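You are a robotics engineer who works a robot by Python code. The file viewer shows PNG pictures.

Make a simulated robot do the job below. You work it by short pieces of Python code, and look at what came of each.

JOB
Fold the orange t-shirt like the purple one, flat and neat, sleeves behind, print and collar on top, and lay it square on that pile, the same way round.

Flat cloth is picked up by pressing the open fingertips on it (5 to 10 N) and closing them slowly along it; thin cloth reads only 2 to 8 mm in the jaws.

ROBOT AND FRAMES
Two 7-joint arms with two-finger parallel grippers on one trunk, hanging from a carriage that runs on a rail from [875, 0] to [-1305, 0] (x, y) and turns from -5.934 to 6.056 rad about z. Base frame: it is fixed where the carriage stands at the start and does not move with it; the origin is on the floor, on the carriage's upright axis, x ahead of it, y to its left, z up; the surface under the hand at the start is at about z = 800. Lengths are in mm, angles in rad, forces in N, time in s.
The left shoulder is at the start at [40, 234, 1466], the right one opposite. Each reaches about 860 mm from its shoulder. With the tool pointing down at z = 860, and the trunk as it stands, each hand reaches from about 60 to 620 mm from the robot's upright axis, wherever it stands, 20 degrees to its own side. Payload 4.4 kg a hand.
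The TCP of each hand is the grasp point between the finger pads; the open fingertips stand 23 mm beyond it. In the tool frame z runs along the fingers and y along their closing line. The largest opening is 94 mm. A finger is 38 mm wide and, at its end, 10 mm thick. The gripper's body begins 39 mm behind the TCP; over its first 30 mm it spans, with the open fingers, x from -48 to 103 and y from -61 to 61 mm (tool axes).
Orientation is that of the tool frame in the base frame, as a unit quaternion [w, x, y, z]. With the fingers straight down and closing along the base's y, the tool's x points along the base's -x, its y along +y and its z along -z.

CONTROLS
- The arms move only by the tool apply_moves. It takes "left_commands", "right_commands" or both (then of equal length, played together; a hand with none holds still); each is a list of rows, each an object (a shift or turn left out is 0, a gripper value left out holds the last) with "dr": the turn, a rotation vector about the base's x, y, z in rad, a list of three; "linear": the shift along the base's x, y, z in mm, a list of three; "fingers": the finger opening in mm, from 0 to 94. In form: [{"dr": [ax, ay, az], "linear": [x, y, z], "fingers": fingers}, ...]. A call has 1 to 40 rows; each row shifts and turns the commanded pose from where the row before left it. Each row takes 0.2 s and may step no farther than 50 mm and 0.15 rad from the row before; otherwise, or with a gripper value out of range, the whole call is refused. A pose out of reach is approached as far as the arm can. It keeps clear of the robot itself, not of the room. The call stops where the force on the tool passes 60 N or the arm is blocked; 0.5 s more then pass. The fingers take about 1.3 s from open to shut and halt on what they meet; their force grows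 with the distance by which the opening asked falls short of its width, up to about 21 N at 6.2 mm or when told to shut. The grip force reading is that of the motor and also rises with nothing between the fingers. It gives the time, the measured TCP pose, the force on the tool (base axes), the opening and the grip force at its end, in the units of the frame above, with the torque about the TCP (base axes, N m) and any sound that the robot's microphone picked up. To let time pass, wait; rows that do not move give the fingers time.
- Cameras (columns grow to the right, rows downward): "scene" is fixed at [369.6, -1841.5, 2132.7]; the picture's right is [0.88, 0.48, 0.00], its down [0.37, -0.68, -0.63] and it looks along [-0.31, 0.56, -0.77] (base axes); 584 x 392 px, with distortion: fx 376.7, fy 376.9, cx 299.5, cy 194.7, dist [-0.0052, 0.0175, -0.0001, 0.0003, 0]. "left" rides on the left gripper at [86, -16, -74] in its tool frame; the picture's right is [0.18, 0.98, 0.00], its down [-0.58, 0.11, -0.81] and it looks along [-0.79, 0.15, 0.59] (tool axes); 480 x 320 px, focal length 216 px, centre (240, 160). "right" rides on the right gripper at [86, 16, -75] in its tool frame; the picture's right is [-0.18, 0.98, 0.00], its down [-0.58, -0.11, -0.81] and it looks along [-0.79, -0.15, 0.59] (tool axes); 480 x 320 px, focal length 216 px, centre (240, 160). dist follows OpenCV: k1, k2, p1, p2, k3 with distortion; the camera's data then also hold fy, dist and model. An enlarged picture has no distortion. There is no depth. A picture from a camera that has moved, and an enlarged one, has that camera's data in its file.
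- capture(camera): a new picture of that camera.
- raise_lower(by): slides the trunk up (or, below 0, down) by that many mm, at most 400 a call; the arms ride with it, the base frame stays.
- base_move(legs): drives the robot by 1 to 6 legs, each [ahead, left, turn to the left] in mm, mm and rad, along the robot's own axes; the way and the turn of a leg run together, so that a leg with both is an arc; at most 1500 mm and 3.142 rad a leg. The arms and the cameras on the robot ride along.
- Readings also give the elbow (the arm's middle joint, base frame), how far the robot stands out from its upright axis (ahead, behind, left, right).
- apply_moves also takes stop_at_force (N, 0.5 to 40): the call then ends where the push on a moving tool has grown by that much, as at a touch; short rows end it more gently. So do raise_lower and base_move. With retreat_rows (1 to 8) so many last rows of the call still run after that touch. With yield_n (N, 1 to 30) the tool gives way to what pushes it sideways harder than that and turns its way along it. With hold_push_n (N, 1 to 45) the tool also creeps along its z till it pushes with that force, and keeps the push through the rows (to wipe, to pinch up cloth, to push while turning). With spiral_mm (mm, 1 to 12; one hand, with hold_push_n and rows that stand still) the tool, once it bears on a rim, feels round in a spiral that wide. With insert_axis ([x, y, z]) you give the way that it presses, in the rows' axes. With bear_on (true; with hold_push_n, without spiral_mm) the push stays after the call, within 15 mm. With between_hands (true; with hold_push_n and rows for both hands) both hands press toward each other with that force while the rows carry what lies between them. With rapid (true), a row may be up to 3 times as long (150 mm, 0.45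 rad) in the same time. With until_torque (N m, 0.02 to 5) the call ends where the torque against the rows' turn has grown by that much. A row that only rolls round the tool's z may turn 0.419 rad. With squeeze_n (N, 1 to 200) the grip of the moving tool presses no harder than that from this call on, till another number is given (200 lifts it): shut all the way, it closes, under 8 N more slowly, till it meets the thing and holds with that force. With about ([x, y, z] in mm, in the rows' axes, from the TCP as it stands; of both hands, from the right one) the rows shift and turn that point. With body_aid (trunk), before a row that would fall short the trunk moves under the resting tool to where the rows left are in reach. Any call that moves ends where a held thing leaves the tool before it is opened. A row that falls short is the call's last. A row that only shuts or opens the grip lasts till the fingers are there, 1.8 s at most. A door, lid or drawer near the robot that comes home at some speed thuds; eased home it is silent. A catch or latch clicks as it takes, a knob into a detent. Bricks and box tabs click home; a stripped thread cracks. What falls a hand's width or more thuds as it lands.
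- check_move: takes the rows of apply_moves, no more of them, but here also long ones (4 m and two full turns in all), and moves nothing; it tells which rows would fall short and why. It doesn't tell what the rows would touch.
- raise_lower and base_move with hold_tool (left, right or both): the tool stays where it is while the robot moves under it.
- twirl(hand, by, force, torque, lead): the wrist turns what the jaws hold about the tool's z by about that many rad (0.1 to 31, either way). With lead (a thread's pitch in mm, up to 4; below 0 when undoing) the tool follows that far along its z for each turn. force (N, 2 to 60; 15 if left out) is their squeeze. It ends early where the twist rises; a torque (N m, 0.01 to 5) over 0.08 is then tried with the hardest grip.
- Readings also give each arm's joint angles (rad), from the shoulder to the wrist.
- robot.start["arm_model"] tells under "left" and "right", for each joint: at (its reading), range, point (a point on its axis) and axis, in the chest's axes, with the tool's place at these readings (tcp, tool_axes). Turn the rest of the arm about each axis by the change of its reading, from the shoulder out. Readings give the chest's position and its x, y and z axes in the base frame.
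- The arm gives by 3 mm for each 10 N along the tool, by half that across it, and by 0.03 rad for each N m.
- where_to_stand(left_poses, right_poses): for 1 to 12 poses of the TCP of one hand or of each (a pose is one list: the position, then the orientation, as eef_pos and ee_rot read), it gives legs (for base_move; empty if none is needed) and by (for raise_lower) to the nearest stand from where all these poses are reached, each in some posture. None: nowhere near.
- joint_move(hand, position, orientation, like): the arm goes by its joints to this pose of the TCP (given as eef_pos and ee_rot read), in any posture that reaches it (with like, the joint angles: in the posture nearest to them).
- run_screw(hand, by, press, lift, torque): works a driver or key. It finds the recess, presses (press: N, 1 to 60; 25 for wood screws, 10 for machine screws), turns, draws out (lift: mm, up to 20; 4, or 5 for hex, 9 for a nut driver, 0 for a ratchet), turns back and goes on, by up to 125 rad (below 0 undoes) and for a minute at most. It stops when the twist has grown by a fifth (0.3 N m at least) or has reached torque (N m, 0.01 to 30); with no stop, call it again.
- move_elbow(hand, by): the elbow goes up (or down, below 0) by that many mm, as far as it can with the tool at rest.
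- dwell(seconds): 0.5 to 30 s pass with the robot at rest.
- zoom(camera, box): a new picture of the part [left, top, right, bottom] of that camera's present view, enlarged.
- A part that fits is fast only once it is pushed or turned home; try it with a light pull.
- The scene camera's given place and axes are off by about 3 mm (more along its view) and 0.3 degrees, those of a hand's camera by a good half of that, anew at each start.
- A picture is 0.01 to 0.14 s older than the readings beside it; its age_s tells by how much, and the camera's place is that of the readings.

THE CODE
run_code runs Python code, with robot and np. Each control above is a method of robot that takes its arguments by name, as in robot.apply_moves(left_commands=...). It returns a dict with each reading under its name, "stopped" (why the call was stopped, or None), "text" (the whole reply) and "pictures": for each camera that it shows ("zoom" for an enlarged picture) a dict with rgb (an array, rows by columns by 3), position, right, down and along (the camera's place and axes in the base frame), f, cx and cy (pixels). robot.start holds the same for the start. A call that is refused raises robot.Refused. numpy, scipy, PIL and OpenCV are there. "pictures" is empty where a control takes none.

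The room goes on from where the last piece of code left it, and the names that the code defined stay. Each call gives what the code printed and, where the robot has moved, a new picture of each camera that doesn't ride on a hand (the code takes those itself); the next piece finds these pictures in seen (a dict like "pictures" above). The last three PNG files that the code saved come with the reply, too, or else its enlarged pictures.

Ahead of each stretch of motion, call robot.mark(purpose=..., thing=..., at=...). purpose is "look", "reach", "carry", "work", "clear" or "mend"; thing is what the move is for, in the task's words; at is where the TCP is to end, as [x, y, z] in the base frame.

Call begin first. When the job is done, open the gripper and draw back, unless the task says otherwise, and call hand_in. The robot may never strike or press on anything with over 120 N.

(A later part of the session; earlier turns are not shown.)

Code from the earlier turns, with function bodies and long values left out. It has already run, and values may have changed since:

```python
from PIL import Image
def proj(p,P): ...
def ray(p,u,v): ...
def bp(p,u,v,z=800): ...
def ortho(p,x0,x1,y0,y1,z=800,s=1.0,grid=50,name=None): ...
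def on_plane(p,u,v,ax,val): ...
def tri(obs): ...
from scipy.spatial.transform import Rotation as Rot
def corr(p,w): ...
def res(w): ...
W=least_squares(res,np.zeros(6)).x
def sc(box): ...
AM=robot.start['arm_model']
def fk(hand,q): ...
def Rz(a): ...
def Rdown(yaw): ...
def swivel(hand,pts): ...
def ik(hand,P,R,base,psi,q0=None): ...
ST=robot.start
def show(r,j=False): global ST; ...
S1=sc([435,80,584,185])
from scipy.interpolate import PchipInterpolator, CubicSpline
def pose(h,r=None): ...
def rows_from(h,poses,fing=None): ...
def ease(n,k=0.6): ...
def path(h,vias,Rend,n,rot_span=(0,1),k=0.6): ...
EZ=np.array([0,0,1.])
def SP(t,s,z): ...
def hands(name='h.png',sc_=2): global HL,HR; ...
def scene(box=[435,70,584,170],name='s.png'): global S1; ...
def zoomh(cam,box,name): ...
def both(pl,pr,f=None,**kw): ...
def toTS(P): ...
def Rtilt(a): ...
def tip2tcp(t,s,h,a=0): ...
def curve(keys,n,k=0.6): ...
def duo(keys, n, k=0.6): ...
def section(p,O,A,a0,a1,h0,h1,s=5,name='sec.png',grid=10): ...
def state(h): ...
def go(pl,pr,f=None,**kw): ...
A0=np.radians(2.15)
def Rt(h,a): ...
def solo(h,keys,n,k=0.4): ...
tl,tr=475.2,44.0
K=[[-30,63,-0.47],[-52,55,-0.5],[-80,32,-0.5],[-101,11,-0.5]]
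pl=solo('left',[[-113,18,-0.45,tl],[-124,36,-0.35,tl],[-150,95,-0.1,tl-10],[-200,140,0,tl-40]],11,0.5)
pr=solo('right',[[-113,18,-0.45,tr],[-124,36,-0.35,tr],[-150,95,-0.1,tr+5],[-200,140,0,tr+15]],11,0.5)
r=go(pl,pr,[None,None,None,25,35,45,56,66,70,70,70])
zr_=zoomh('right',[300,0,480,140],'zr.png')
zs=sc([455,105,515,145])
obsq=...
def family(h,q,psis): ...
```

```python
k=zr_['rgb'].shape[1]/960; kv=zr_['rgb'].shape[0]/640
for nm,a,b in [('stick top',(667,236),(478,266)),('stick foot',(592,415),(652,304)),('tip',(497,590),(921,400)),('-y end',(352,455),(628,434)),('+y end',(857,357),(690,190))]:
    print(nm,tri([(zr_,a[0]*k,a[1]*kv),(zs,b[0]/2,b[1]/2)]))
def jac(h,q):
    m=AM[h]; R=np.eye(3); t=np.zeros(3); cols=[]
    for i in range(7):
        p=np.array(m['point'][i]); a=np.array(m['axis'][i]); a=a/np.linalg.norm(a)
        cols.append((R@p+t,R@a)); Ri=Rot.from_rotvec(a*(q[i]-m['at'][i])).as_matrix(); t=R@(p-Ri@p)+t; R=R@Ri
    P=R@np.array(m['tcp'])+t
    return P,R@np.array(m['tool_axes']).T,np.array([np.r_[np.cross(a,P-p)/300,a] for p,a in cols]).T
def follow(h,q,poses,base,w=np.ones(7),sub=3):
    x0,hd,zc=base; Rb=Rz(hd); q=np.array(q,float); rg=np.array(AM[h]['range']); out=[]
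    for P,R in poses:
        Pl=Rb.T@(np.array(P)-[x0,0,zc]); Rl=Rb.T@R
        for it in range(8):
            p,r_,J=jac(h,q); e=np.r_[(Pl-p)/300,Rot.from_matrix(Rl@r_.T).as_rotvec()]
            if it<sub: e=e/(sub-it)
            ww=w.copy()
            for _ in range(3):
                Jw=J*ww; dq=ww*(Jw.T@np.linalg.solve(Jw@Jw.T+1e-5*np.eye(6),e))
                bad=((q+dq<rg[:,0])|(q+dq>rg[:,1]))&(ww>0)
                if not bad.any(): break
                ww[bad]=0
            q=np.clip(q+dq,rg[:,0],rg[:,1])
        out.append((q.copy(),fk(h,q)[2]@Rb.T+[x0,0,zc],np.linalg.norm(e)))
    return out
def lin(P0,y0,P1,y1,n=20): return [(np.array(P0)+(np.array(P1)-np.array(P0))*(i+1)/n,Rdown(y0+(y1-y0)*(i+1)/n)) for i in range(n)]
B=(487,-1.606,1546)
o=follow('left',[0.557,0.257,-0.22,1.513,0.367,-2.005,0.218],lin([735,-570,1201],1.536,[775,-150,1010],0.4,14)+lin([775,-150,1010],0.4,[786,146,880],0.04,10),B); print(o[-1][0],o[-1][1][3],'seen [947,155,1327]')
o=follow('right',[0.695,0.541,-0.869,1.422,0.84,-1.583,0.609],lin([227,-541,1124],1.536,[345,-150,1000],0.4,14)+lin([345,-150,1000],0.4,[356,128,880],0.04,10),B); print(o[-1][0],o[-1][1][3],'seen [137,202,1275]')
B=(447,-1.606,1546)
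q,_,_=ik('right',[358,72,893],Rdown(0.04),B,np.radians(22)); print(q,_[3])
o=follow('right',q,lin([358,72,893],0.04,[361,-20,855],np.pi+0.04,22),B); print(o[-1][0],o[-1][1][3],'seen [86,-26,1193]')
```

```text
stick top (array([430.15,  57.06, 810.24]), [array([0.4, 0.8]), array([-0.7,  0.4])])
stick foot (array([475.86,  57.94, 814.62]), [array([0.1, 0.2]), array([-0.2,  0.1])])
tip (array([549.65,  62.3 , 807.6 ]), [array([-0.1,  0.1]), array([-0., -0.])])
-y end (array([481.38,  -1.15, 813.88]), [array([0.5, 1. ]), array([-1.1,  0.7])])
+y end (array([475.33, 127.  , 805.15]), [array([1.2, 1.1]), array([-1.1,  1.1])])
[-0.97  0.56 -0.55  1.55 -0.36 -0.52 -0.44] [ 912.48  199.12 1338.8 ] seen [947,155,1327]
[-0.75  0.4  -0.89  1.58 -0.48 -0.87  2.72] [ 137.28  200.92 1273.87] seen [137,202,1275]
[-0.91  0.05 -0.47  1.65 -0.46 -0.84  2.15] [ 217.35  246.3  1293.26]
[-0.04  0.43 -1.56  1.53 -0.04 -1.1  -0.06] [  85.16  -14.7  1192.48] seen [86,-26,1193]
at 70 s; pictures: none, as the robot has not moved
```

```python
def segd(P,A,B):
    A=np.array(A,float);B=np.array(B,float);t=np.clip((P-A)@(B-A)/((B-A)@(B-A)),0,1);return np.linalg.norm(P-A-t*(B-A))
def report(nm,o):
    E=np.array([x[1][3] for x in o]); Q=np.array([x[0] for x in o]); err=max(x[2] for x in o)
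    lid=min(min(segd(x[1][3]*(1-a)+x[1][5]*a,[-55,275,1090],[272,275,1090])-(79-30*a) for a in [0,.3,.6]) for x in o)
    print(f'{nm}: Emax y {E[:,1].max():.0f} x {E[:,0].max():.0f} zmin {E[:,2].min():.0f} lid {lid:.0f} err {err:.3f} q',o[-1][0],'j6min %.2f'%Q[:,5].min(),'E',E[-1].round())
    return o[-1][0]
PD=np.radians(78.3); D=np.array([np.cos(PD),np.sin(PD),0]); EE=np.array([np.sin(PD),-np.cos(PD),0])
def pair(c,ang,half=82,tilt=0):
    # c: fingertip centre; ang: direction of the collar; tilt>0: fingertips point toward the collar
    d=np.array([np.cos(ang),np.sin(ang),0]); e=np.array([np.sin(ang),-np.cos(ang),0])
    R=Rot.from_rotvec(e*tilt).as_matrix()@Rdown(ang+np.pi/2)
    return (np.array(c)+half*e-23*R[:,2],R),(np.array(c)-half*e-23*R[:,2],R)
def pairs(keys,n,half=82):
    K=np.array(keys,float); d=np.r_[0,np.cumsum(np.linalg.norm(np.diff(K[:,:3],axis=0),axis=1)+100*np.abs(np.diff(K[:,3]))+30*np.abs(np.diff(K[:,4]))+1e-6)]; d/=d[-1]
    c=PchipInterpolator(d,K)(ease(n,0.5)); pp=[pair(x[:3],x[3],half,x[4]) for x in c]
    return [p[0] for p in pp],[p[1] for p in pp]
AP=np.pi+A0
print(pair([568,60,805],AP)[0][0],pair([568,60,805],AP)[0][1][:,0], pair([0,0,0],PD,82,0.4)[0][1][:,2])
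def tobase(P,R,b0,b1):
    M=Rz(b1[1]-b0[1]); return M@(np.array(P)-[b0[0],0,b0[2]])+[b1[0],0,b1[2]],M@R
Bn=(446.7,-1.607,1546.5)
def simpick(B1,dx):
    pk=pair([568,60,900],AP); qs=[]
    for h,pp in zip(['left','right'],pk):
        P,R=tobase(*pp,B1,Bn); p0,R0_=pose(h); y0=np.arctan2(R0_[1,0],R0_[0,0]); y1=np.arctan2(R[1,0],R[0,0])
        y1=y0+((y1-y0+np.pi/2)%(2*np.pi)-np.pi/2)
        q=follow(h,ST[h+'_joint angles'],lin(p0,y0,P,y1,22),Bn)[-1][0]
        a=pairs([[568,60,900,AP,0],[568,60,805,AP,0]],4)[h=='right']; q=report(h+' pick',follow(h,q,a,B1))
        a=pairs([[568,60,805,AP,0],[568+dx,60,1065,AP,0],[568+dx,60,1115,AP,0]],12)[h=='right']; q=report(h+' lift',follow(h,q,a,B1)); qs.append(q)
    return qs
for B1,dx in [((180,0,1546),-100),((180,0.2,1546),-100),((200,0.3,1546),-100)]:
    print(B1,dx); qs=simpick(B1,dx)
```

```text
[564.92 141.94 828.  ] [ 0.04 -1.    0.  ] [ 0.08  0.38 -0.92]
(180, 0, 1546) -100
left pick: Emax y 214 x 308 zmin 1173 lid 24 err 0.000 q [ 0.16 -0.06 -0.22  0.88 -0.02 -1.04  1.85] j6min -1.33 E [ 308.  206. 1182.]
left lift: Emax y 223 x 284 zmin 1171 lid 19 err 0.000 q [-0.26 -0.27 -0.14  2.26 -0.33 -2.    1.54] j6min -2.00 E [ 157.  130. 1191.]
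right pick: Emax y -179 x 409 zmin 1220 lid 367 err 0.000 q [ 0.5  -0.07 -1.32  0.55  0.64 -0.85 -0.77] j6min -1.15 E [ 405. -179. 1223.]
right lift: Emax y -212 x 407 zmin 1211 lid 374 err 0.000 q [ 0.52  0.35 -1.27  2.08  0.62 -1.85 -0.18] j6min -1.85 E [ 407. -336. 1236.]
(180, 0.2, 1546) -100
left pick: Emax y 192 x 323 zmin 1184 lid 47 err 0.000 q [ 0.3  -0.18 -0.29  0.6  -0.09 -0.95  1.8 ] j6min -1.29 E [ 323.  191. 1205.]
left lift: Emax y 193 x 291 zmin 1173 lid 39 err 0.000 q [-0.19 -0.3  -0.28  2.14 -0.37 -2.    1.48] j6min -2.00 E [ 158.  115. 1191.]
right pick: Emax y -222 x 448 zmin 1211 lid 389 err 0.000 q [ 0.44  0.17 -1.29  0.84  0.61 -0.91 -0.56] j6min -1.15 E [ 436. -222. 1211.]
right lift: Emax y -243 x 452 zmin 1210 lid 392 err 0.000 q [ 0.45  0.51 -1.21  2.19  0.62 -1.82 -0.04] j6min -1.82 E [ 452. -343. 1243.]
(200, 0.3, 1546) -100
left pick: Emax y 186 x 325 zmin 1187 lid 56 err 0.000 q [ 0.3  -0.23 -0.33  0.58 -0.13 -0.94  1.77] j6min -1.29 E [ 325.  186. 1208.]
left lift: Emax y 185 x 291 zmin 1175 lid 51 err 0.000 q [-0.21 -0.26 -0.38  2.13 -0.35 -2.01  1.49] j6min -2.01 E [ 158.  118. 1189.]
right pick: Emax y -243 x 481 zmin 1207 lid 403 err 0.000 q [ 0.37  0.29 -1.28  1.01  0.56 -0.93 -0.41] j6min -1.15 E [ 467. -243. 1207.]
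right lift: Emax y -260 x 486 zmin 1208 lid 404 err 0.000 q [ 0.37  0.57 -1.2   2.28  0.57 -1.83  0.06] j6min -1.83 E [ 486. -343. 1243.]
at 70 s; pictures: none, as the robot has not moved
```

```python
B1=(190,0.25,1546); qs=simpick(B1,-80)
PC=np.array([966,113,0.])
def laykeys(tl_=0.35):
    return [list(PC+s*D+(837+h)*EZ)+[PD,t] for s,h,t in [(15,280,0),(12,240,0),(-15,222,0.05),(-110,135,0.2),(-200,50,tl_),(-228,16,tl_)]]
for B2 in [(560,-0.3,1546),(600,-0.3,1546),(560,-0.55,1546),(600,-0.55,1546),(640,-0.55,1546),(600,-0.8,1546),(640,-0.8,1546)]:
    print(B2)
    c,_=tobase([488,60,1115],np.eye(3),B1,B2); a0=AP+B2[1]-B1[1]
    for i,h in enumerate(['left','right']):
        lk=laykeys()
        a=pairs([list(c)+[a0,0],lk[0]],14)[i]; q=report('  '+h+' carry',follow(h,qs[i],a,B2))
        a=pairs(lk,16)[i]; q=report('  '+h+' lay',follow(h,q,a,B2))
```

```text
left pick: Emax y 189 x 324 zmin 1186 lid 51 err 0.000 q [ 0.3  -0.2  -0.31  0.59 -0.11 -0.94  1.79] j6min -1.29 E [ 324.  189. 1206.]
left lift: Emax y 188 x 293 zmin 1174 lid 46 err 0.000 q [-0.15 -0.31 -0.31  2.08 -0.38 -2.    1.47] j6min -2.00 E [ 178.  111. 1192.]
right pick: Emax y -234 x 464 zmin 1208 lid 396 err 0.000 q [ 0.41  0.23 -1.28  0.93  0.59 -0.92 -0.48] j6min -1.15 E [ 451. -234. 1208.]
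right lift: Emax y -251 x 479 zmin 1209 lid 399 err 0.000 q [ 0.45  0.55 -1.19  2.2   0.63 -1.8  -0.02] j6min -1.80 E [ 479. -345. 1250.]
(560, -0.3, 1546)
  left carry: Emax y 112 x 742 zmin 1190 lid 317 err 0.000 q [ 0.19 -0.22  0.24  1.88 -0.28 -2.01 -0.23] j6min -2.01 E [ 742.  112. 1192.]
  left lay: Emax y 114 x 842 zmin 1189 lid 410 err 0.088 q [ 0.52 -0.39 -0.15  0.33 -0.62 -1.13  0.77] j6min -1.96 E [ 813.   15. 1261.]
  right carry: Emax y -110 x 695 zmin 1195 lid 505 err 0.000 q [ 0.33 -0.39 -1.16  1.4   0.16 -1.88  1.14] j6min -1.99 E [ 695. -110. 1233.]
  right lay: Emax y -112 x 692 zmin 1178 lid 509 err 0.000 q [ 0.15  0.21 -0.99  1.26  0.57 -0.94  0.64] j6min -1.83 E [ 582. -308. 1181.]
(600, -0.3, 1546)
  left carry: Emax y 105 x 742 zmin 1190 lid 351 err 0.000 q [ 0.11 -0.3   0.26  2.   -0.36 -2.   -0.3 ] j6min -2.01 E [ 742.   92. 1192.]
  left lay: Emax y 95 x 844 zmin 1190 lid 414 err 0.034 q [ 0.5  -0.4  -0.32  0.28 -0.51 -1.13  0.86] j6min -1.96 E [ 844.    9. 1261.]
  right carry: Emax y -110 x 701 zmin 1191 lid 512 err 0.000 q [ 0.23 -0.36 -1.19  1.51  0.09 -1.93  1.15] j6min -2.01 E [ 701. -110. 1218.]
  right lay: Emax y -113 x 699 zmin 1174 lid 511 err 0.000 q [ 0.08  0.27 -1.01  1.36  0.52 -0.93  0.69] j6min -1.88 E [ 589. -320. 1180.]
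(560, -0.55, 1546)
  left carry: Emax y 91 x 746 zmin 1189 lid 342 err 0.000 q [ 0.17 -0.28  0.62  2.05 -0.37 -2.01 -0.41] j6min -2.01 E [ 746.   58. 1191.]
  left lay: Emax y 60 x 809 zmin 1190 lid 425 err 0.000 q [ 0.44 -0.33  0.3   0.54 -0.85 -1.16  0.68] j6min -1.96 E [ 809.  -11. 1235.]
  right carry: Emax y -138 x 722 zmin 1195 lid 491 err 0.101 q [ 0.6  -0.39 -1.57  1.38  0.61 -1.7   1.3 ] j6min -1.99 E [ 722. -172. 1270.]
  right lay: Emax y -166 x 721 zmin 1208 lid 559 err 0.098 q [ 0.45  0.11 -1.52  1.09  0.83 -0.81  0.71] j6min -1.67 E [ 606. -315. 1208.]
(600, -0.55, 1546)
  left carry: Emax y 91 x 747 zmin 1190 lid 375 err 0.000 q [ 0.09 -0.35  0.6   2.16 -0.37 -2.01 -0.42] j6min -2.01 E [ 747.   55. 1191.]
  left lay: Emax y 57 x 801 zmin 1191 lid 418 err 0.000 q [ 0.3  -0.37  0.19  0.73 -0.8  -1.22  0.67] j6min -1.95 E [ 801.   -2. 1219.]
  right carry: Emax y -125 x 882 zmin 1191 lid 493 err 0.092 q [ 1.47 -0.4  -2.33  1.39  1.79 -1.26  2.26] j6min -2.01 E [ 882. -253. 1492.]
  right lay: Emax y -128 x 733 zmin 1188 lid 522 err 0.259 q [ 0.29  0.18 -1.33  1.22  0.66 -0.9   0.66] j6min -1.80 E [ 590. -311. 1190.]
(640, -0.55, 1546)
  left carry: Emax y 95 x 745 zmin 1190 lid 405 err 0.000 q [-0.03 -0.38  0.55  2.26 -0.34 -2.01 -0.39] j6min -2.01 E [ 745.   65. 1192.]
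  left lay: Emax y 73 x 804 zmin 1192 lid 413 err 0.000 q [ 0.19 -0.39  0.09  0.85 -0.77 -1.27  0.69] j6min -1.95 E [ 804.   10. 1211.]
  right carry: Emax y -104 x 693 zmin 1190 lid 502 err 0.000 q [ 0.17 -0.4  -1.42  1.51  0.11 -1.93  1.12] j6min -2.01 E [ 693. -104. 1218.]
  right lay: Emax y -107 x 691 zmin 1175 lid 501 err 0.000 q [ 0.16  0.23 -1.22  1.33  0.55 -0.95  0.62] j6min -1.88 E [ 580. -305. 1181.]
(600, -0.8, 1546)
  left carry: Emax y 91 x 757 zmin 1190 lid 382 err 0.000 q [ 0.11 -0.37  0.99  2.28 -0.33 -2.01 -0.55] j6min -2.01 E [ 757.   16. 1192.]
  left lay: Emax y 45 x 774 zmin 1192 lid 420 err 0.000 q [ 0.18 -0.36  0.41  1.03 -0.78 -1.26  0.56] j6min -1.95 E [ 774.  -13. 1201.]
  right carry: Emax y -130 x 644 zmin 1190 lid 469 err 0.184 q [ 0.27 -0.38 -1.55  1.51  0.27 -1.8   0.99] j6min -2.01 E [ 641. -139. 1221.]
  right lay: Emax y -70 x 640 zmin 1177 lid 398 err 0.171 q [ 0.11 -0.08 -0.97  1.06  0.43 -1.09  0.19] j6min -1.79 E [ 540. -197. 1179.]
(640, -0.8, 1546)
  left carry: Emax y 110 x 747 zmin 1190 lid 403 err 0.003 q [-0.06 -0.4   0.88  2.37 -0.23 -2.01 -0.43] j6min -2.01 E [ 747.   49. 1191.]
  left lay: Emax y 78 x 785 zmin 1191 lid 412 err 0.000 q [ 0.08 -0.37  0.3   1.1  -0.75 -1.3   0.62] j6min -1.96 E [ 785.    3. 1198.]
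  right carry: Emax y -113 x 807 zmin 1191 lid 484 err 1.687 q [ 0.17 -0.4  -1.55  1.53  0.13 -1.89  1.08] j6min -2.01 E [ 665. -113. 1218.]
  right lay: Emax y -38 x 737 zmin 1188 lid 385 err 0.249 q [ 0.32  0.11 -1.48  1.19  0.69 -0.93  0.55] j6min -1.95 E [ 575. -286. 1190.]
at 70 s; pictures: none, as the robot has not moved
```

```python
HF,HN=68,74
def pair(c,ang,tilt=0,lean=0,hf=None,hn=None):
    # right = far hand (+e), left = near hand (-e); both cameras outward
    hf=HF if hf is None else hf; hn=HN if hn is None else hn
    d=np.array([np.cos(ang),np.sin(ang),0]); e=np.array([np.sin(ang),-np.cos(ang),0])
    T=Rot.from_rotvec(e*tilt).as_matrix()
    Rl=T@Rdown(ang+np.pi/2); Rr=T@Rot.from_rotvec(-d*lean).as_matrix()@Rdown(ang-np.pi/2)
    return (np.array(c)-hn*e-23*Rl[:,2],Rl),(np.array(c)+hf*e-23*Rr[:,2],Rr)
def pairs(keys,n,k=0.5):
    K=np.array(keys,float); d=np.r_[0,np.cumsum(np.linalg.norm(np.diff(K[:,:3],axis=0),axis=1)+150*np.abs(np.diff(K[:,3]))+30*np.abs(np.diff(K[:,4]))+1e-6)]; d/=d[-1]
    c=PchipInterpolator(d,K)(ease(n,k)); pp=[pair(x[:3],x[3],x[4],x[5]) for x in c]
    return [p[0] for p in pp],[p[1] for p in pp]
print('lean check',pair([0,0,0],PD,0,0.2)[1][1][:,2],'pick right',pair([568,60,805],AP)[1][0],pair([568,60,805],AP)[1][1][:,0])
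Sx=corr(seen['scene'],W); print('chest corners',on_plane(Sx,494,17,1,-85),on_plane(Sx,568,29,1,-90))
def caps(h,q,base):
    x0,hd,zc=base; p,R,pts=fk(h,q); Rb=Rz(hd); o=np.array([x0,0,zc]); p=Rb@p+o; R=Rb@R; pts=pts@Rb.T+o
    sy=-16 if h=='left' else 16
    return [(pts[1],pts[3],55),(pts[3],pts[3]*.7+pts[5]*.3,65),(pts[3],pts[5],42),(pts[5],pts[5],60),(pts[5],p+R@[-8,0,-55],42),(p+R@[0,-50,-50],p+R@[0,50,-50],22),(p+R@[86,sy,-76],p+R@[30,sy,-110],18)]
def cd(a,b):
    t=np.linspace(0,1,9)[:,None]; A=a[0]*(1-t)+a[1]*t; B=b[0]*(1-t)+b[1]*t
    return np.min(np.linalg.norm(A[:,None]-B[None],axis=2))-a[2]-b[2]
def trunkd(cs,base):
    x0,hd,zc=base; m=1e9
    for a in cs:
        t=np.linspace(0.2,1,9)[:,None]; P=((a[0]*(1-t)+a[1]*t)-[x0,0,zc])@Rz(hd)
        dd=np.linalg.norm(np.maximum(np.maximum([-90,-130,-185]-P,P-[100,130,200]),0),axis=1).min()-a[2]; m=min(m,dd)
    return m
def sim(nm,qs,pl,pr,base,v=True):
    ol=follow('left',qs[0],pl,base); orr=follow('right',qs[1],pr,base); aa=tk=1e9; my=mx=-1e9
    for a,b in zip(ol,orr):
        cl_,cr_=caps('left',a[0],base),caps('right',b[0],base)
        aa=min(aa,min(cd(x,y) for x in cl_ for y in cr_)); tk=min(tk,trunkd(cl_+cr_,base))
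        my=max(my,a[1][3][1]+79,b[1][3][1]+79); mx=max(mx,max(max(c[0][0],c[1][0])+c[2] for c in cl_+cr_),a[1][3][0]+79,b[1][3][0]+79)
    if v: print(f'  {nm}: arms {aa:.0f} trunk {tk:.0f} ymax {my:.0f} xmax {mx:.0f} err {max(x[2] for x in ol):.3f} {max(x[2] for x in orr):.3f}',ol[-1][0],ol[-1][1][3].round(),orr[-1][0],orr[-1][1][3].round())
    return [ol[-1][0],orr[-1][0]]
def laykeys(tl_=0.35):
    return [list(PC+s*D+(837+h)*EZ)+[PD+2*np.pi,t,l] for s,h,t,l in [(12,262,0,.21),(10,240,0,.21),(-15,222,0.05,.18),(-110,135,0.2,0.03),(-200,50,tl_,0),(-228,16,tl_,0)]]
def whole(x0,hd2,x2):
    B1=(x0,-1.607,1546); B2=(x2,hd2,1546); print(B1,B2)
    pk=pair([568,60,900],AP); P=[]
    for h,pp,dy in zip(['left','right'],pk,[-np.pi/2,-np.pi/2]):
        p0,R0_=tobase(*pose(h),Bn,B1); y0=np.arctan2(R0_[1,0],R0_[0,0]); P.append(lin(p0,y0,pp[0],y0+dy,14))
    qs=sim('to pick',[ST['left_joint angles'],ST['right_joint angles']],P[0],P[1],B1)
    qs=sim('down',qs,*pairs([[568,60,900,AP,0,0],[568,60,805,AP,0,0]],4),B1)
    qs=sim('lift',qs,*pairs([[568,60,805,AP,0,0],[488,60,1060,AP,0,0]],10),B1)
    c,_=tobase(list(PC+[-70,-30,1099]),np.eye(3),B2,B1); a1=PD+2*np.pi-(B2[1]-B1[1])-0.3
    qs=sim('swing',qs,*pairs([[488,60,1060,AP,0,0],[560,-140,1075,AP+1.0,0,0],list(c)+[a1,0,0]],20),B1)
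    lk=laykeys()
    qs=sim('over',qs,*pairs([list(PC+[-70,-30,1099])+[PD+2*np.pi-0.3,0,0],lk[0]],5),B2)
    qs=sim('lay',qs,*pairs(lk,14),B2)
whole(600,0,600); whole(640,0,640); whole(600,0.2,640)
```

```text
lean check [ 0.19 -0.04 -0.98] pick right [565.45 127.95 828.  ] [-0.04  1.    0.  ]
chest corners [ 308.34  -85.   1393.89] [ 578.07  -90.   1409.32]
(600, -1.607, 1546) (600, 0, 1546)
  to pick: arms 13 trunk 59 ymax 247 xmax 1210 err 0.000 0.000 [ 0.07  0.21 -1.73  1.61  0.03 -1.39 -1.35] [ 880.  -70. 1174.] [-0.6   0.33 -1.22  1.63 -0.5  -1.16  1.34] [ 280.  168. 1239.]
  down: arms 22 trunk 51 ymax 241 xmax 954 err 0.000 0.000 [ 0.04  0.1  -1.73  1.19  0.03 -1.08 -1.36] [ 839.  -61. 1170.] [-0.49  0.2  -1.21  1.21 -0.5  -0.91  1.44] [ 326.  136. 1212.]
  lift: arms 22 trunk 36 ymax 272 xmax 931 err 0.000 0.000 [ 0.07  0.01 -1.69  1.91  0.07 -1.89 -1.35] [ 805.  -70. 1172.] [-0.78  0.64 -1.25  2.25 -0.57 -1.44  1.27] [ 173.  193. 1314.]
  swing: arms 22 trunk 40 ymax 264 xmax 1009 err 0.000 0.000 [-0.3   0.11 -0.48  2.3  -0.05 -1.99 -0.03] [ 864.   34. 1181.] [ 0.71  0.18 -1.38  1.75  0.74 -1.69 -1.21] [ 320. -279. 1267.]
  over: arms -17 trunk 33 ymax 337 xmax 1112 err 0.000 0.000 [-0.2  -0.07 -0.26  2.19 -0.13 -2.01 -0.02] [ 594.  201. 1175.] [ 0.87 -0.01 -1.49  1.44  0.65 -1.57 -1.51] [ 927. -199. 1306.]
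  lay: arms -17 trunk -39 ymax 281 xmax 1112 err 0.000 0.000 [ 0.08 -0.4  -0.79  0.7  -0.51 -1.32  0.86] [ 688.   69. 1212.] [ 0.53  0.46 -1.49  1.17  0.99 -0.59 -2.15] [ 819. -373. 1246.]
(640, -1.607, 1546) (640, 0, 1546)
  to pick: arms 13 trunk 51 ymax 246 xmax 1249 err 0.000 0.000 [ 0.07  0.11 -1.73  1.52  0.06 -1.4  -1.35] [ 881.  -71. 1171.] [-0.61  0.42 -1.2   1.69 -0.48 -1.13  1.34] [ 286.  167. 1250.]
  down: arms 22 trunk 33 ymax 241 xmax 954 err 0.000 0.000 [ 0.05 -0.01 -1.73  1.08  0.05 -1.08 -1.36] [ 839.  -59. 1172.] [-0.51  0.29 -1.19  1.28 -0.48 -0.88  1.42] [ 332.  139. 1219.]
  lift: arms 22 trunk 16 ymax 259 xmax 931 err 0.000 0.000 [ 0.08 -0.1  -1.7   1.79  0.1  -1.88 -1.34] [ 805.  -72. 1177.] [-0.81  0.76 -1.21  2.29 -0.54 -1.37  1.31] [ 176.  180. 1336.]
  swing: arms 22 trunk 20 ymax 251 xmax 1021 err 0.000 0.000 [-0.42  0.13 -0.51  2.37 -0.11 -1.95 -0.03] [ 909.   77. 1193.] [ 0.68  0.19 -1.43  1.84  0.71 -1.72 -1.12] [ 356. -269. 1259.]
  over: arms -17 trunk 44 ymax 340 xmax 1112 err 0.000 0.000 [-0.29  0.02 -0.33  2.28 -0.09 -1.99  0.09] [ 600.  231. 1179.] [ 0.84  0.01 -1.54  1.55  0.64 -1.61 -1.41] [ 961. -206. 1298.]
  lay: arms -17 trunk -36 ymax 312 xmax 1112 err 0.000 0.000 [-0.05 -0.4  -0.73  0.81 -0.64 -1.32  0.84] [ 685.   70. 1208.] [ 0.53  0.51 -1.59  1.29  0.85 -0.56 -1.94] [ 851. -391. 1251.]
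(600, -1.607, 1546) (640, 0.2, 1546)
  to pick: arms 13 trunk 59 ymax 247 xmax 1210 err 0.000 0.000 [ 0.07  0.21 -1.73  1.61  0.03 -1.39 -1.35] [ 880.  -70. 1174.] [-0.6   0.33 -1.22  1.63 -0.5  -1.16  1.34] [ 280.  168. 1239.]
  down: arms 22 trunk 51 ymax 241 xmax 954 err 0.000 0.000 [ 0.04  0.1  -1.73  1.19  0.03 -1.08 -1.36] [ 839.  -61. 1170.] [-0.49  0.2  -1.21  1.21 -0.5  -0.91  1.44] [ 326.  136. 1212.]
  lift: arms 22 trunk 36 ymax 272 xmax 931 err 0.000 0.000 [ 0.07  0.01 -1.69  1.91  0.07 -1.89 -1.35] [ 805.  -70. 1172.] [-0.78  0.64 -1.25  2.25 -0.57 -1.44  1.27] [ 173.  193. 1314.]
  swing: arms 22 trunk 40 ymax 265 xmax 1003 err 0.000 0.000 [-0.29  0.11 -0.64  2.29 -0.1  -1.99 -0.1 ] [ 858.   34. 1180.] [ 0.61  0.35 -1.35  1.97  0.69 -1.74 -1.  ] [ 258. -243. 1254.]
  over: arms -17 trunk 34 ymax 317 xmax 1112 err 0.000 0.000 [-0.2  -0.05 -0.45  2.17 -0.14 -2.01 -0.03] [ 593.  197. 1174.] [ 0.8   0.19 -1.45  1.7   0.61 -1.67 -1.31] [ 999. -208. 1288.]
  lay: arms -17 trunk -41 ymax 278 xmax 1112 err 0.000 0.000 [ 0.08 -0.4  -1.18  0.66 -0.32 -1.33  0.94] [ 704.   77. 1214.] [ 0.42  0.67 -1.53  1.4   0.67 -0.5  -1.69] [ 894. -400. 1261.]
at 70 s; pictures: none, as the robot has not moved
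```

```python
HF,HN=63,77
def pair(c,ang,tilt=0,lean=0,hf=None,hn=None):
    hf=HF if hf is None else hf; hn=HN if hn is None else hn
    d=np.array([np.cos(ang),np.sin(ang),0]); e=np.array([np.sin(ang),-np.cos(ang),0])
    T=Rot.from_rotvec(e*tilt).as_matrix()@Rot.from_rotvec(-d*lean).as_matrix()
    Rl=T@Rdown(ang+np.pi/2); Rr=T@Rdown(ang-np.pi/2)
    return (np.array(c)-hn*e-23*Rl[:,2],Rl),(np.array(c)+hf*e-23*Rr[:,2],Rr)
def trunkd(cs,base):
    x0,hd,zc=base; m=1e9
    for a in cs:
        t=np.linspace(0.2,1,9)[:,None]; P=((a[0]*(1-t)+a[1]*t)-[x0,0,zc])@Rz(hd)
        dd=np.linalg.norm(np.maximum(np.maximum([-90,-135,-160]-P,P-[90,135,200]),0),axis=1).min()-a[2]; m=min(m,dd)
    return m
def laykeys(tl_=0.3):
    return [list(PC+s*D+(837+h)*EZ)+[PD+2*np.pi,t,l] for s,h,t,l in [(12,262,0,.15),(10,240,0,.15),(-15,222,0.05,.13),(-110,135,0.15,0.0),(-200,50,tl_,0),(-228,16,tl_,0)]]
def whole(x0,hd2,x2):
    B1=(x0,-1.607,1546); B2=(x2,hd2,1546); print(B1,B2)
    pk=pair([568,60,900],AP); P=[]
    for h,pp,dy in zip(['left','right'],pk,[-np.pi/2,-np.pi/2]):
        p0,R0_=pose(h); y0=np.arctan2(R0_[1,0],R0_[0,0]); P.append(lin(p0,y0,tobase(*pp,B1,Bn)[0],y0+dy,14))
    qs=sim('to pick',[ST['left_joint angles'],ST['right_joint angles']],P[0],P[1],Bn)
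    qs=sim('down',qs,*pairs([[568,60,900,AP,0,0],[568,60,805,AP,0,0]],4),B1)
    qs=sim('lift',qs,*pairs([[568,60,805,AP,0,0],[488,60,1060,AP,0,0]],10),B1)
    c,_=tobase(list(PC+[-90,-120,1099]),np.eye(3),B2,B1); a1=PD+2*np.pi-(B2[1]-B1[1])-0.6
    qs=sim('swing',qs,*pairs([[488,60,1060,AP,0,0],[560,-140,1075,AP+1.0,0,0],list(c)+[a1,0,0]],20),B1)
    lk=laykeys()
    qs=sim('over',qs,*pairs([list(PC+[-90,-120,1099])+[PD+2*np.pi-0.6,0,0],lk[0]],8),B2)
    qs=sim('lay',qs,*pairs(lk,14),B2)
whole(580,-0.25,580); whole(580,-0.25,640); whole(580,-0.45,640)
```

```text
(580, -1.607, 1546) (580, -0.25, 1546)
  to pick: arms 11 trunk 58 ymax 245 xmax 1057 err 0.000 0.000 [ 0.07  0.26 -1.72  1.65  0.03 -1.38 -1.36] [ 747.  -71. 1177.] [-0.58  0.28 -1.23  1.6  -0.5  -1.18  1.33] [ 144.  166. 1234.]
  down: arms 20 trunk 50 ymax 239 xmax 953 err 0.000 0.000 [ 0.05  0.15 -1.72  1.24  0.03 -1.08 -1.36] [ 839.  -63. 1171.] [-0.48  0.15 -1.21  1.17 -0.5  -0.92  1.43] [ 323.  132. 1209.]
  lift: arms 20 trunk 41 ymax 275 xmax 931 err 0.000 0.000 [ 0.07  0.06 -1.69  1.97  0.07 -1.89 -1.36] [ 805.  -71. 1171.] [-0.77  0.58 -1.26  2.23 -0.57 -1.48  1.25] [ 172.  196. 1302.]
  swing: arms 20 trunk 45 ymax 268 xmax 1009 err 0.000 0.000 [-0.29  0.13 -0.55  2.31 -0.05 -1.99 -0.01] [ 849.   33. 1181.] [ 0.67  0.22 -1.37  1.82  0.71 -1.72 -1.15] [ 284. -267. 1259.]
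  over: arms 20 trunk 11 ymax 361 xmax 1114 err 0.000 0.000 [-0.37  0.1  -0.14  2.34  0.01 -1.81  0.22] [ 582.  277. 1187.] [ 0.88 -0.29 -1.52  1.13  0.72 -1.48 -1.75] [ 856. -172. 1323.]
  lay: arms 15 trunk -19 ymax 357 xmax 1113 err 0.000 0.000 [-0.   -0.33 -0.5   0.95 -0.55 -1.33  0.79] [ 669.   81. 1196.] [ 0.59  0.16 -1.44  0.87  1.05 -0.74 -2.46] [ 758. -316. 1236.]
(580, -1.607, 1546) (640, -0.25, 1546)
  to pick: arms 11 trunk 58 ymax 245 xmax 1057 err 0.000 0.000 [ 0.07  0.26 -1.72  1.65  0.03 -1.38 -1.36] [ 747.  -71. 1177.] [-0.58  0.28 -1.23  1.6  -0.5  -1.18  1.33] [ 144.  166. 1234.]
  down: arms 20 trunk 50 ymax 239 xmax 953 err 0.000 0.000 [ 0.05  0.15 -1.72  1.24  0.03 -1.08 -1.36] [ 839.  -63. 1171.] [-0.48  0.15 -1.21  1.17 -0.5  -0.92  1.43] [ 323.  132. 1209.]
  lift: arms 20 trunk 41 ymax 275 xmax 931 err 0.000 0.000 [ 0.07  0.06 -1.69  1.97  0.07 -1.89 -1.36] [ 805.  -71. 1171.] [-0.77  0.58 -1.26  2.23 -0.57 -1.48  1.25] [ 172.  196. 1302.]
  swing: arms 20 trunk 45 ymax 268 xmax 1009 err 0.000 0.000 [-0.43  0.15 -0.65  2.37 -0.15 -1.93  0.04] [ 855.   84. 1197.] [ 0.61  0.27 -1.42  1.98  0.65 -1.76 -1.05] [ 266. -243. 1246.]
  over: arms 20 trunk 17 ymax 384 xmax 1114 err 0.000 0.000 [-0.54  0.14 -0.22  2.44 -0.04 -1.74  0.29] [ 587.  302. 1212.] [ 0.82 -0.22 -1.58  1.36  0.68 -1.57 -1.61] [ 903. -193. 1302.]
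  lay: arms 20 trunk -21 ymax 382 xmax 1113 err 0.000 0.000 [-0.13 -0.33 -0.55  1.03 -0.61 -1.34  0.84] [ 683.   90. 1197.] [ 0.56  0.29 -1.57  1.12  0.92 -0.71 -2.21] [ 792. -359. 1234.]
(580, -1.607, 1546) (640, -0.45, 1546)
  to pick: arms 11 trunk 58 ymax 245 xmax 1057 err 0.000 0.000 [ 0.07  0.26 -1.72  1.65  0.03 -1.38 -1.36] [ 747.  -71. 1177.] [-0.58  0.28 -1.23  1.6  -0.5  -1.18  1.33] [ 144.  166. 1234.]
  down: arms 20 trunk 50 ymax 239 xmax 953 err 0.000 0.000 [ 0.05  0.15 -1.72  1.24  0.03 -1.08 -1.36] [ 839.  -63. 1171.] [-0.48  0.15 -1.21  1.17 -0.5  -0.92  1.43] [ 323.  132. 1209.]
  lift: arms 20 trunk 41 ymax 275 xmax 931 err 0.000 0.000 [ 0.07  0.06 -1.69  1.97  0.07 -1.89 -1.36] [ 805.  -71. 1171.] [-0.77  0.58 -1.26  2.23 -0.57 -1.48  1.25] [ 172.  196. 1302.]
  swing: arms 20 trunk 45 ymax 267 xmax 1017 err 0.000 0.000 [-0.56  0.17 -0.55  2.44 -0.16 -1.87  0.15] [ 868.  123. 1216.] [ 0.65  0.13 -1.49  1.87  0.67 -1.75 -1.17] [ 320. -261. 1249.]
  over: arms 20 trunk -3 ymax 420 xmax 1114 err 0.000 0.000 [-0.72  0.16 -0.1   2.5  -0.01 -1.64  0.43] [ 605.  339. 1246.] [ 0.8  -0.39 -1.65  1.22  0.69 -1.52 -1.73] [ 864. -177. 1313.]
  lay: arms 16 trunk -13 ymax 418 xmax 1113 err 0.000 0.000 [-0.18 -0.29 -0.44  1.15 -0.58 -1.37  0.88] [ 694.   99. 1192.] [ 0.59  0.09 -1.6   0.94  1.01 -0.75 -2.43] [ 759. -322. 1233.]
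at 70 s; pictures: none, as the robot has not moved
```

```python
(PLk,RLk),(PRk,RRk)=pair([568,60,885],AP)
n=14
def glide(h,vias,yaw1,n):
    p0,R0_=pose(h); y0=np.arctan2(R0_[1,0],R0_[0,0]); dy=(yaw1-y0+np.pi)%(2*np.pi)-np.pi
    pp=path(h,vias,R0_,n,k=0.5); s=ease(n,0.4)
    return [(P,Rdown(y0+dy*x)) for (P,_),x in zip(pp,s)]
pl=glide('left',[PLk],AP+np.pi/2,n); pr=glide('right',[PRk-[133,0,0]],AP-np.pi/2,n)
sim('to pick',[ST['left_joint angles'],ST['right_joint angles']],pl,pr,Bn)
robot.mark(purpose='reach',thing='orange t-shirt, both sides of the strip at its middle',at=[568,60,828])
r=go(pl,pr,[70]*n)
if r is not None:
    r=robot.base_move(legs=[[0,133,0]],hold_tool='left'); show(r,1)
hands(); scene([440,70,584,170])
a=ortho(HL,440,700,-80,200,z=807,s=2.5,grid=20); b=ortho(HR,440,700,-80,200,z=807,s=2.5,grid=20)
Image.fromarray(np.hstack([np.array(a),np.array(b)])).save('o.png')
```

```text
to pick: arms 77 trunk 58 ymax 241 xmax 1064 err 0.000 0.000 [ 0.03  0.58 -1.69  1.78 -0.04 -1.2  -1.39] [ 860.  -61. 1217.] [-0.57  0.26 -1.22  1.54 -0.5  -1.14  1.34] [ 150.  162. 1230.]
stopped: None
time: 73.8 | left_eef_pos: [570.5, -16.8, 908.0] | left_wrist_force: [0.4, 0.1, 0.4] | left_width: 69.8 | left_elbow: [859.0, -63.0, 1217.0] | right_eef_pos: [432.5, 122.6, 908.8] | right_wrist_force: [-0.5, 0.4, 0.1] | right_width: 70.1 | right_elbow: [151.0, 163.0, 1231.0] | robot x, y, heading: [448.5, 1.8, -1.607] | stands out: [270.0, 240.0, 480.0, 380.0] | chest position: [446.7, 0.2, 1547.2]
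{"left joints allow a turn about the tool's z of": [2.269, -4.363], "right joints allow a turn about the tool's z of": [2.269, -5.411]}
stopped: None
time: 77.2 | left_eef_pos: [567.4, -16.4, 908.0] | left_wrist_force: [-0.6, 1.3, 1.4] | left_width: 69.8 | left_elbow: [873.0, -59.0, 1177.0] | right_eef_pos: [562.2, 121.9, 908.8] | right_wrist_force: [-0.6, 0.7, 1.1] | right_width: 70.1 | right_elbow: [280.0, 162.0, 1231.0] | robot x, y, heading: [575.2, -1.5, -1.611] | stands out: [270.0, 240.0, 360.0, 380.0] | chest position: [576.1, -0.2, 1547.2]
[0.031, 0.257, -1.677, 1.592, 0.003, -1.332, -1.395] [-0.574, 0.258, -1.218, 1.538, -0.501, -1.143, 1.337]
at 77 s; pictures: scene, h.png, s.png, o.png
```

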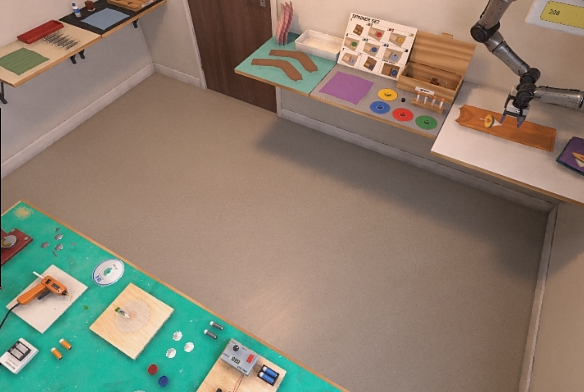

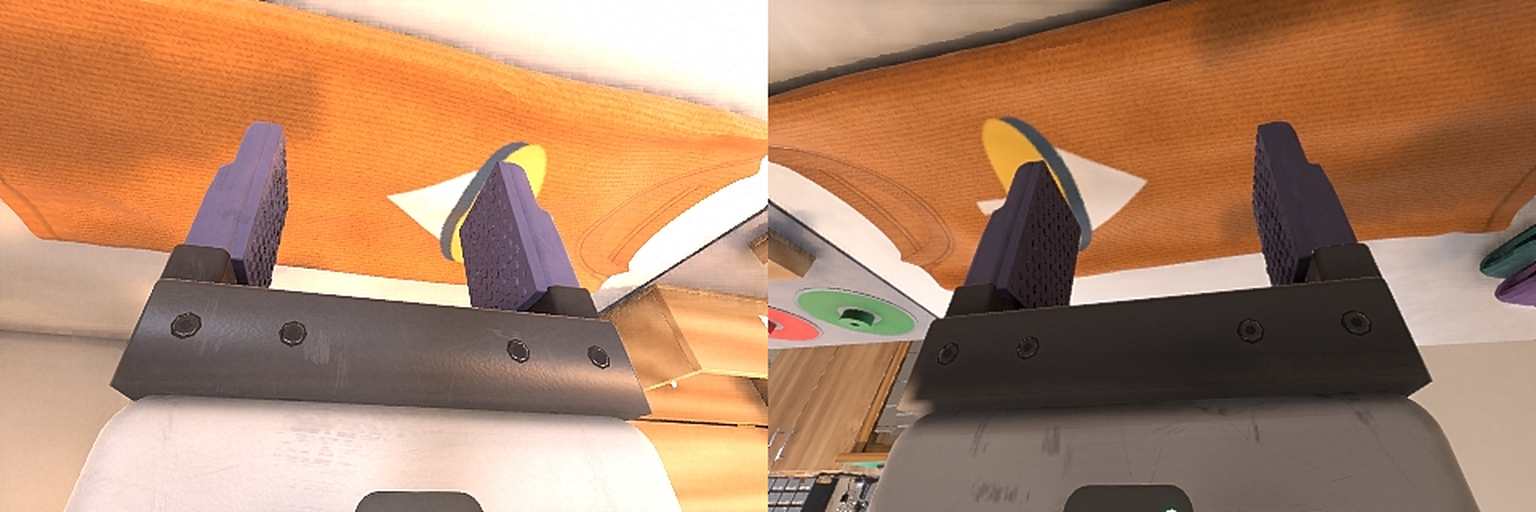

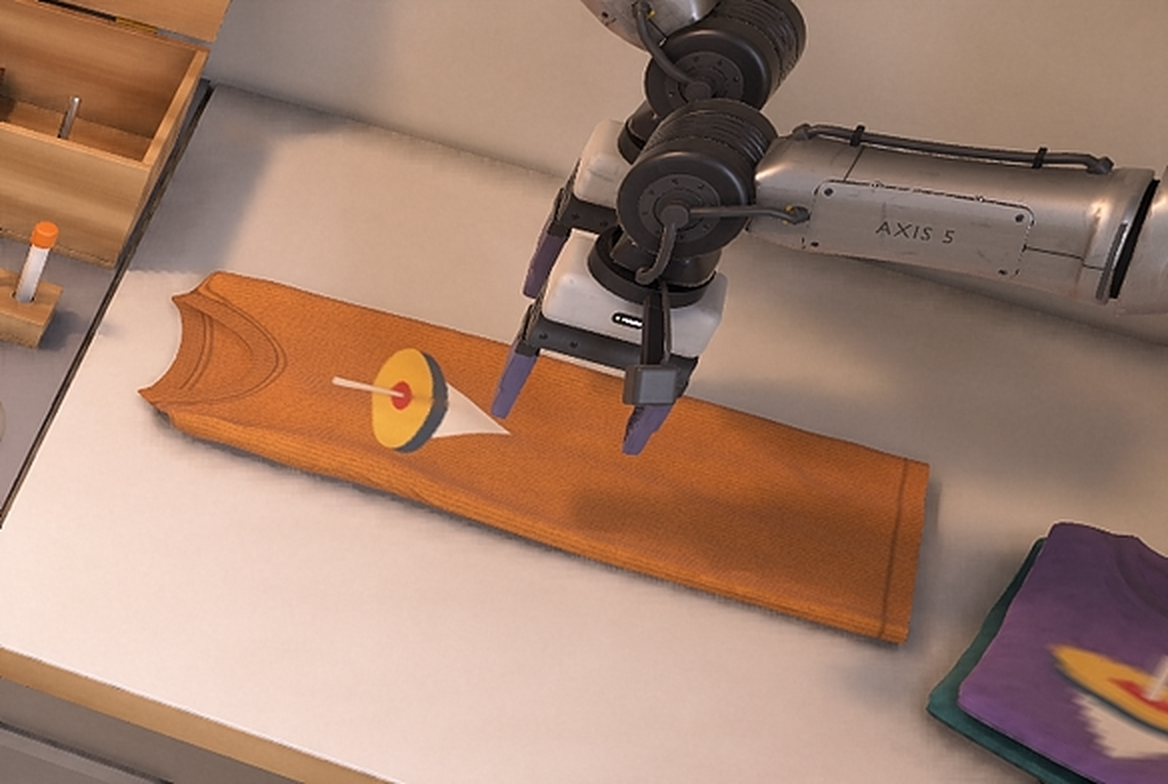

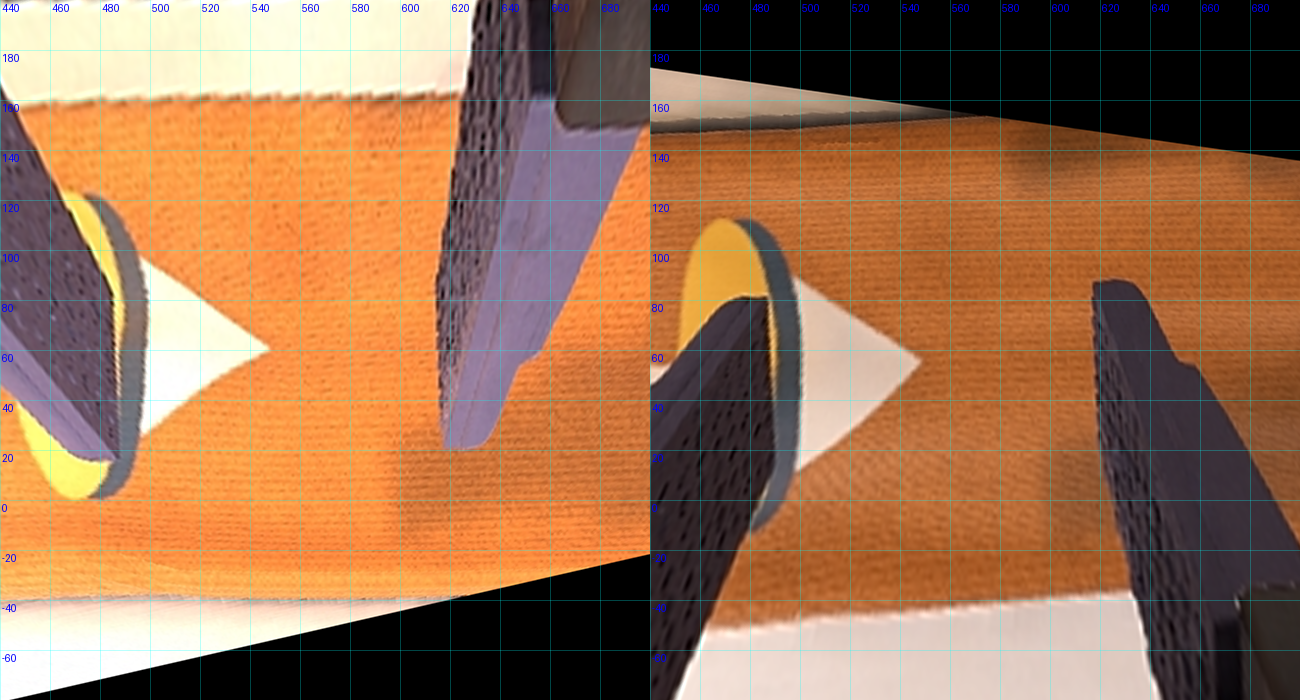

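```python
HF,HN=64,76
(PLk,RLk),(PRk,RRk)=pair([567,57.5,809],AP)
r=go(path('left',[PLk],RLk,5),path('right',[PRk],RRk,5))
r=robot.apply_moves(left_commands=[{}]*10,right_commands=[{}]*10,hold_push_n=8); show(r)
hands()
```

```text
stopped: None
time: 78.7 | left_eef_pos: [569.9, -18.5, 832.1] | left_wrist_force: [-1.4, 1.0, 3.2] | left_width: 69.8 | left_elbow: [841.0, -56.0, 1173.0] | right_eef_pos: [564.7, 121.6, 833.2] | right_wrist_force: [-0.5, 0.5, 2.4] | right_width: 70.1 | right_elbow: [320.0, 137.0, 1212.0] | robot x, y, heading: [575.3, -1.5, -1.611] | stands out: [270.0, 240.0, 340.0, 340.0] | chest position: [576.2, -0.1, 1547.2]
{"left joints allow a turn about the tool's z of": [2.269, -3.142], "right joints allow a turn about the tool's z of": [2.094, -5.411]}
stopped: None
time: 80.9 | left_eef_pos: [569.8, -18.4, 827.4] | left_wrist_force: [-1.1, 0.7, 9.7] | left_width: 69.8 | left_elbow: [838.0, -55.0, 1173.0] | right_eef_pos: [564.7, 122.0, 828.0] | right_wrist_force: [-1.7, -0.4, 7.6] | right_width: 69.8 | right_elbow: [324.0, 135.0, 1211.0] | robot x, y, heading: [575.2, -1.5, -1.611] | stands out: [270.0, 240.0, 340.0, 340.0] | chest position: [576.2, -0.2, 1547.3]
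{'left_mean force': [-1.24, 1.25, 4.93], 'right_mean force': [-0.83, -0.06, 5.0], "left joints allow a turn about the tool's z of": [2.269, -3.142], "right joints allow a turn about the tool's z of": [1.92, -5.411]}
at 81 s; pictures: scene, h.png
```

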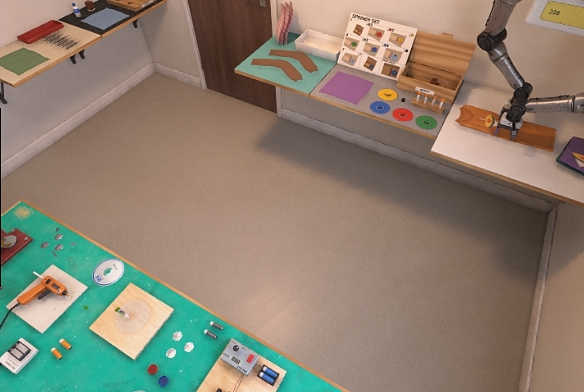

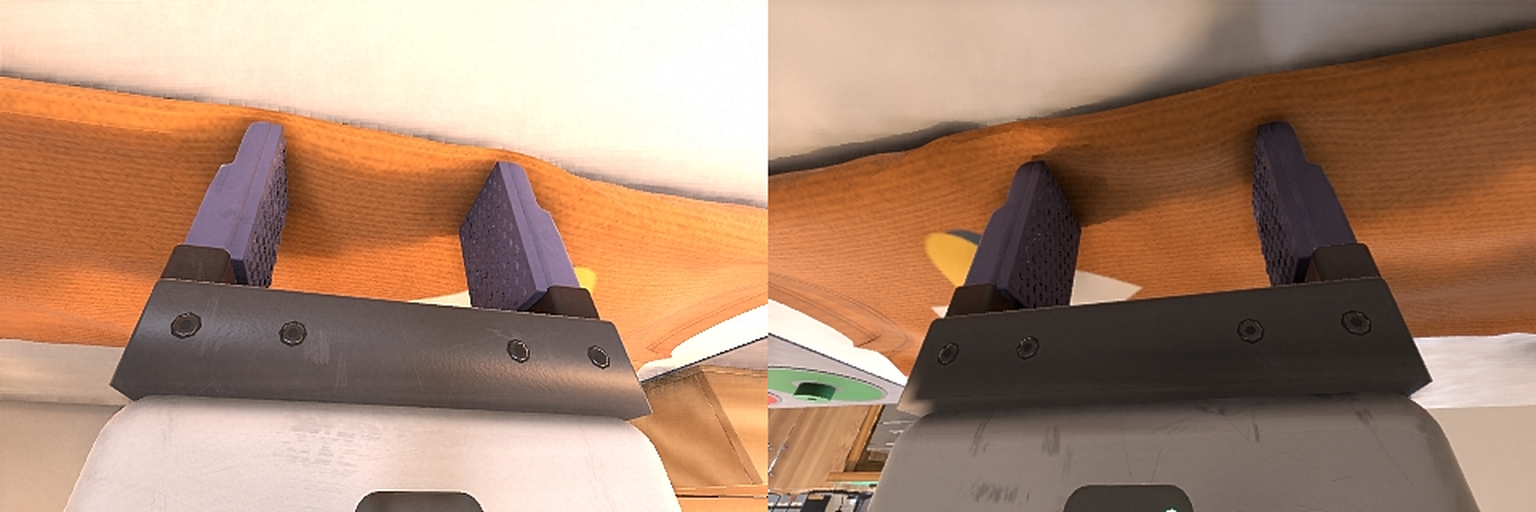

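```python
robot.mark(purpose='work',thing='orange t-shirt, pinch the strip across its middle',at=[567,58,828])
cl=[{'fingers':w} for w in [62,54,46,38,30,22,15,0]]+[{}]*2
r=robot.apply_moves(left_commands=cl,right_commands=cl,hold_push_n=8); show(r); print(r['left_gripper_force'],r['right_gripper_force'])
hands(); scene([440,70,584,170])
a=robot.zoom(camera='left',box=[170,30,330,170])['pictures']['zoom']['rgb']; b=robot.zoom(camera='right',box=[150,30,310,170])['pictures']['zoom']['rgb']
Image.fromarray(np.hstack([a,b])).resize((1500,500),Image.LANCZOS).save('zl.png')
```

```text
stopped: None
time: 85.8 | left_eef_pos: [569.1, -18.1, 827.4] | left_wrist_force: [-0.9, 0.4, 8.9] | left_width: 8.9 | left_elbow: [838.0, -55.0, 1173.0] | right_eef_pos: [564.2, 121.9, 828.2] | right_wrist_force: [-1.8, -1.0, 10.6] | right_width: 8.6 | right_elbow: [325.0, 136.0, 1211.0] | robot x, y, heading: [575.3, -1.5, -1.611] | stands out: [270.0, 240.0, 340.0, 340.0] | chest position: [576.1, -0.1, 1547.3]
{'left_mean force': [-1.59, 0.52, 7.78], 'right_mean force': [-0.36, -1.24, 7.98], "left joints allow a turn about the tool's z of": [2.269, -3.142], "right joints allow a turn about the tool's z of": [1.92, -5.411]}
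18.3 21.1
at 86 s; pictures: scene, h.png, s.png, zl.png
```

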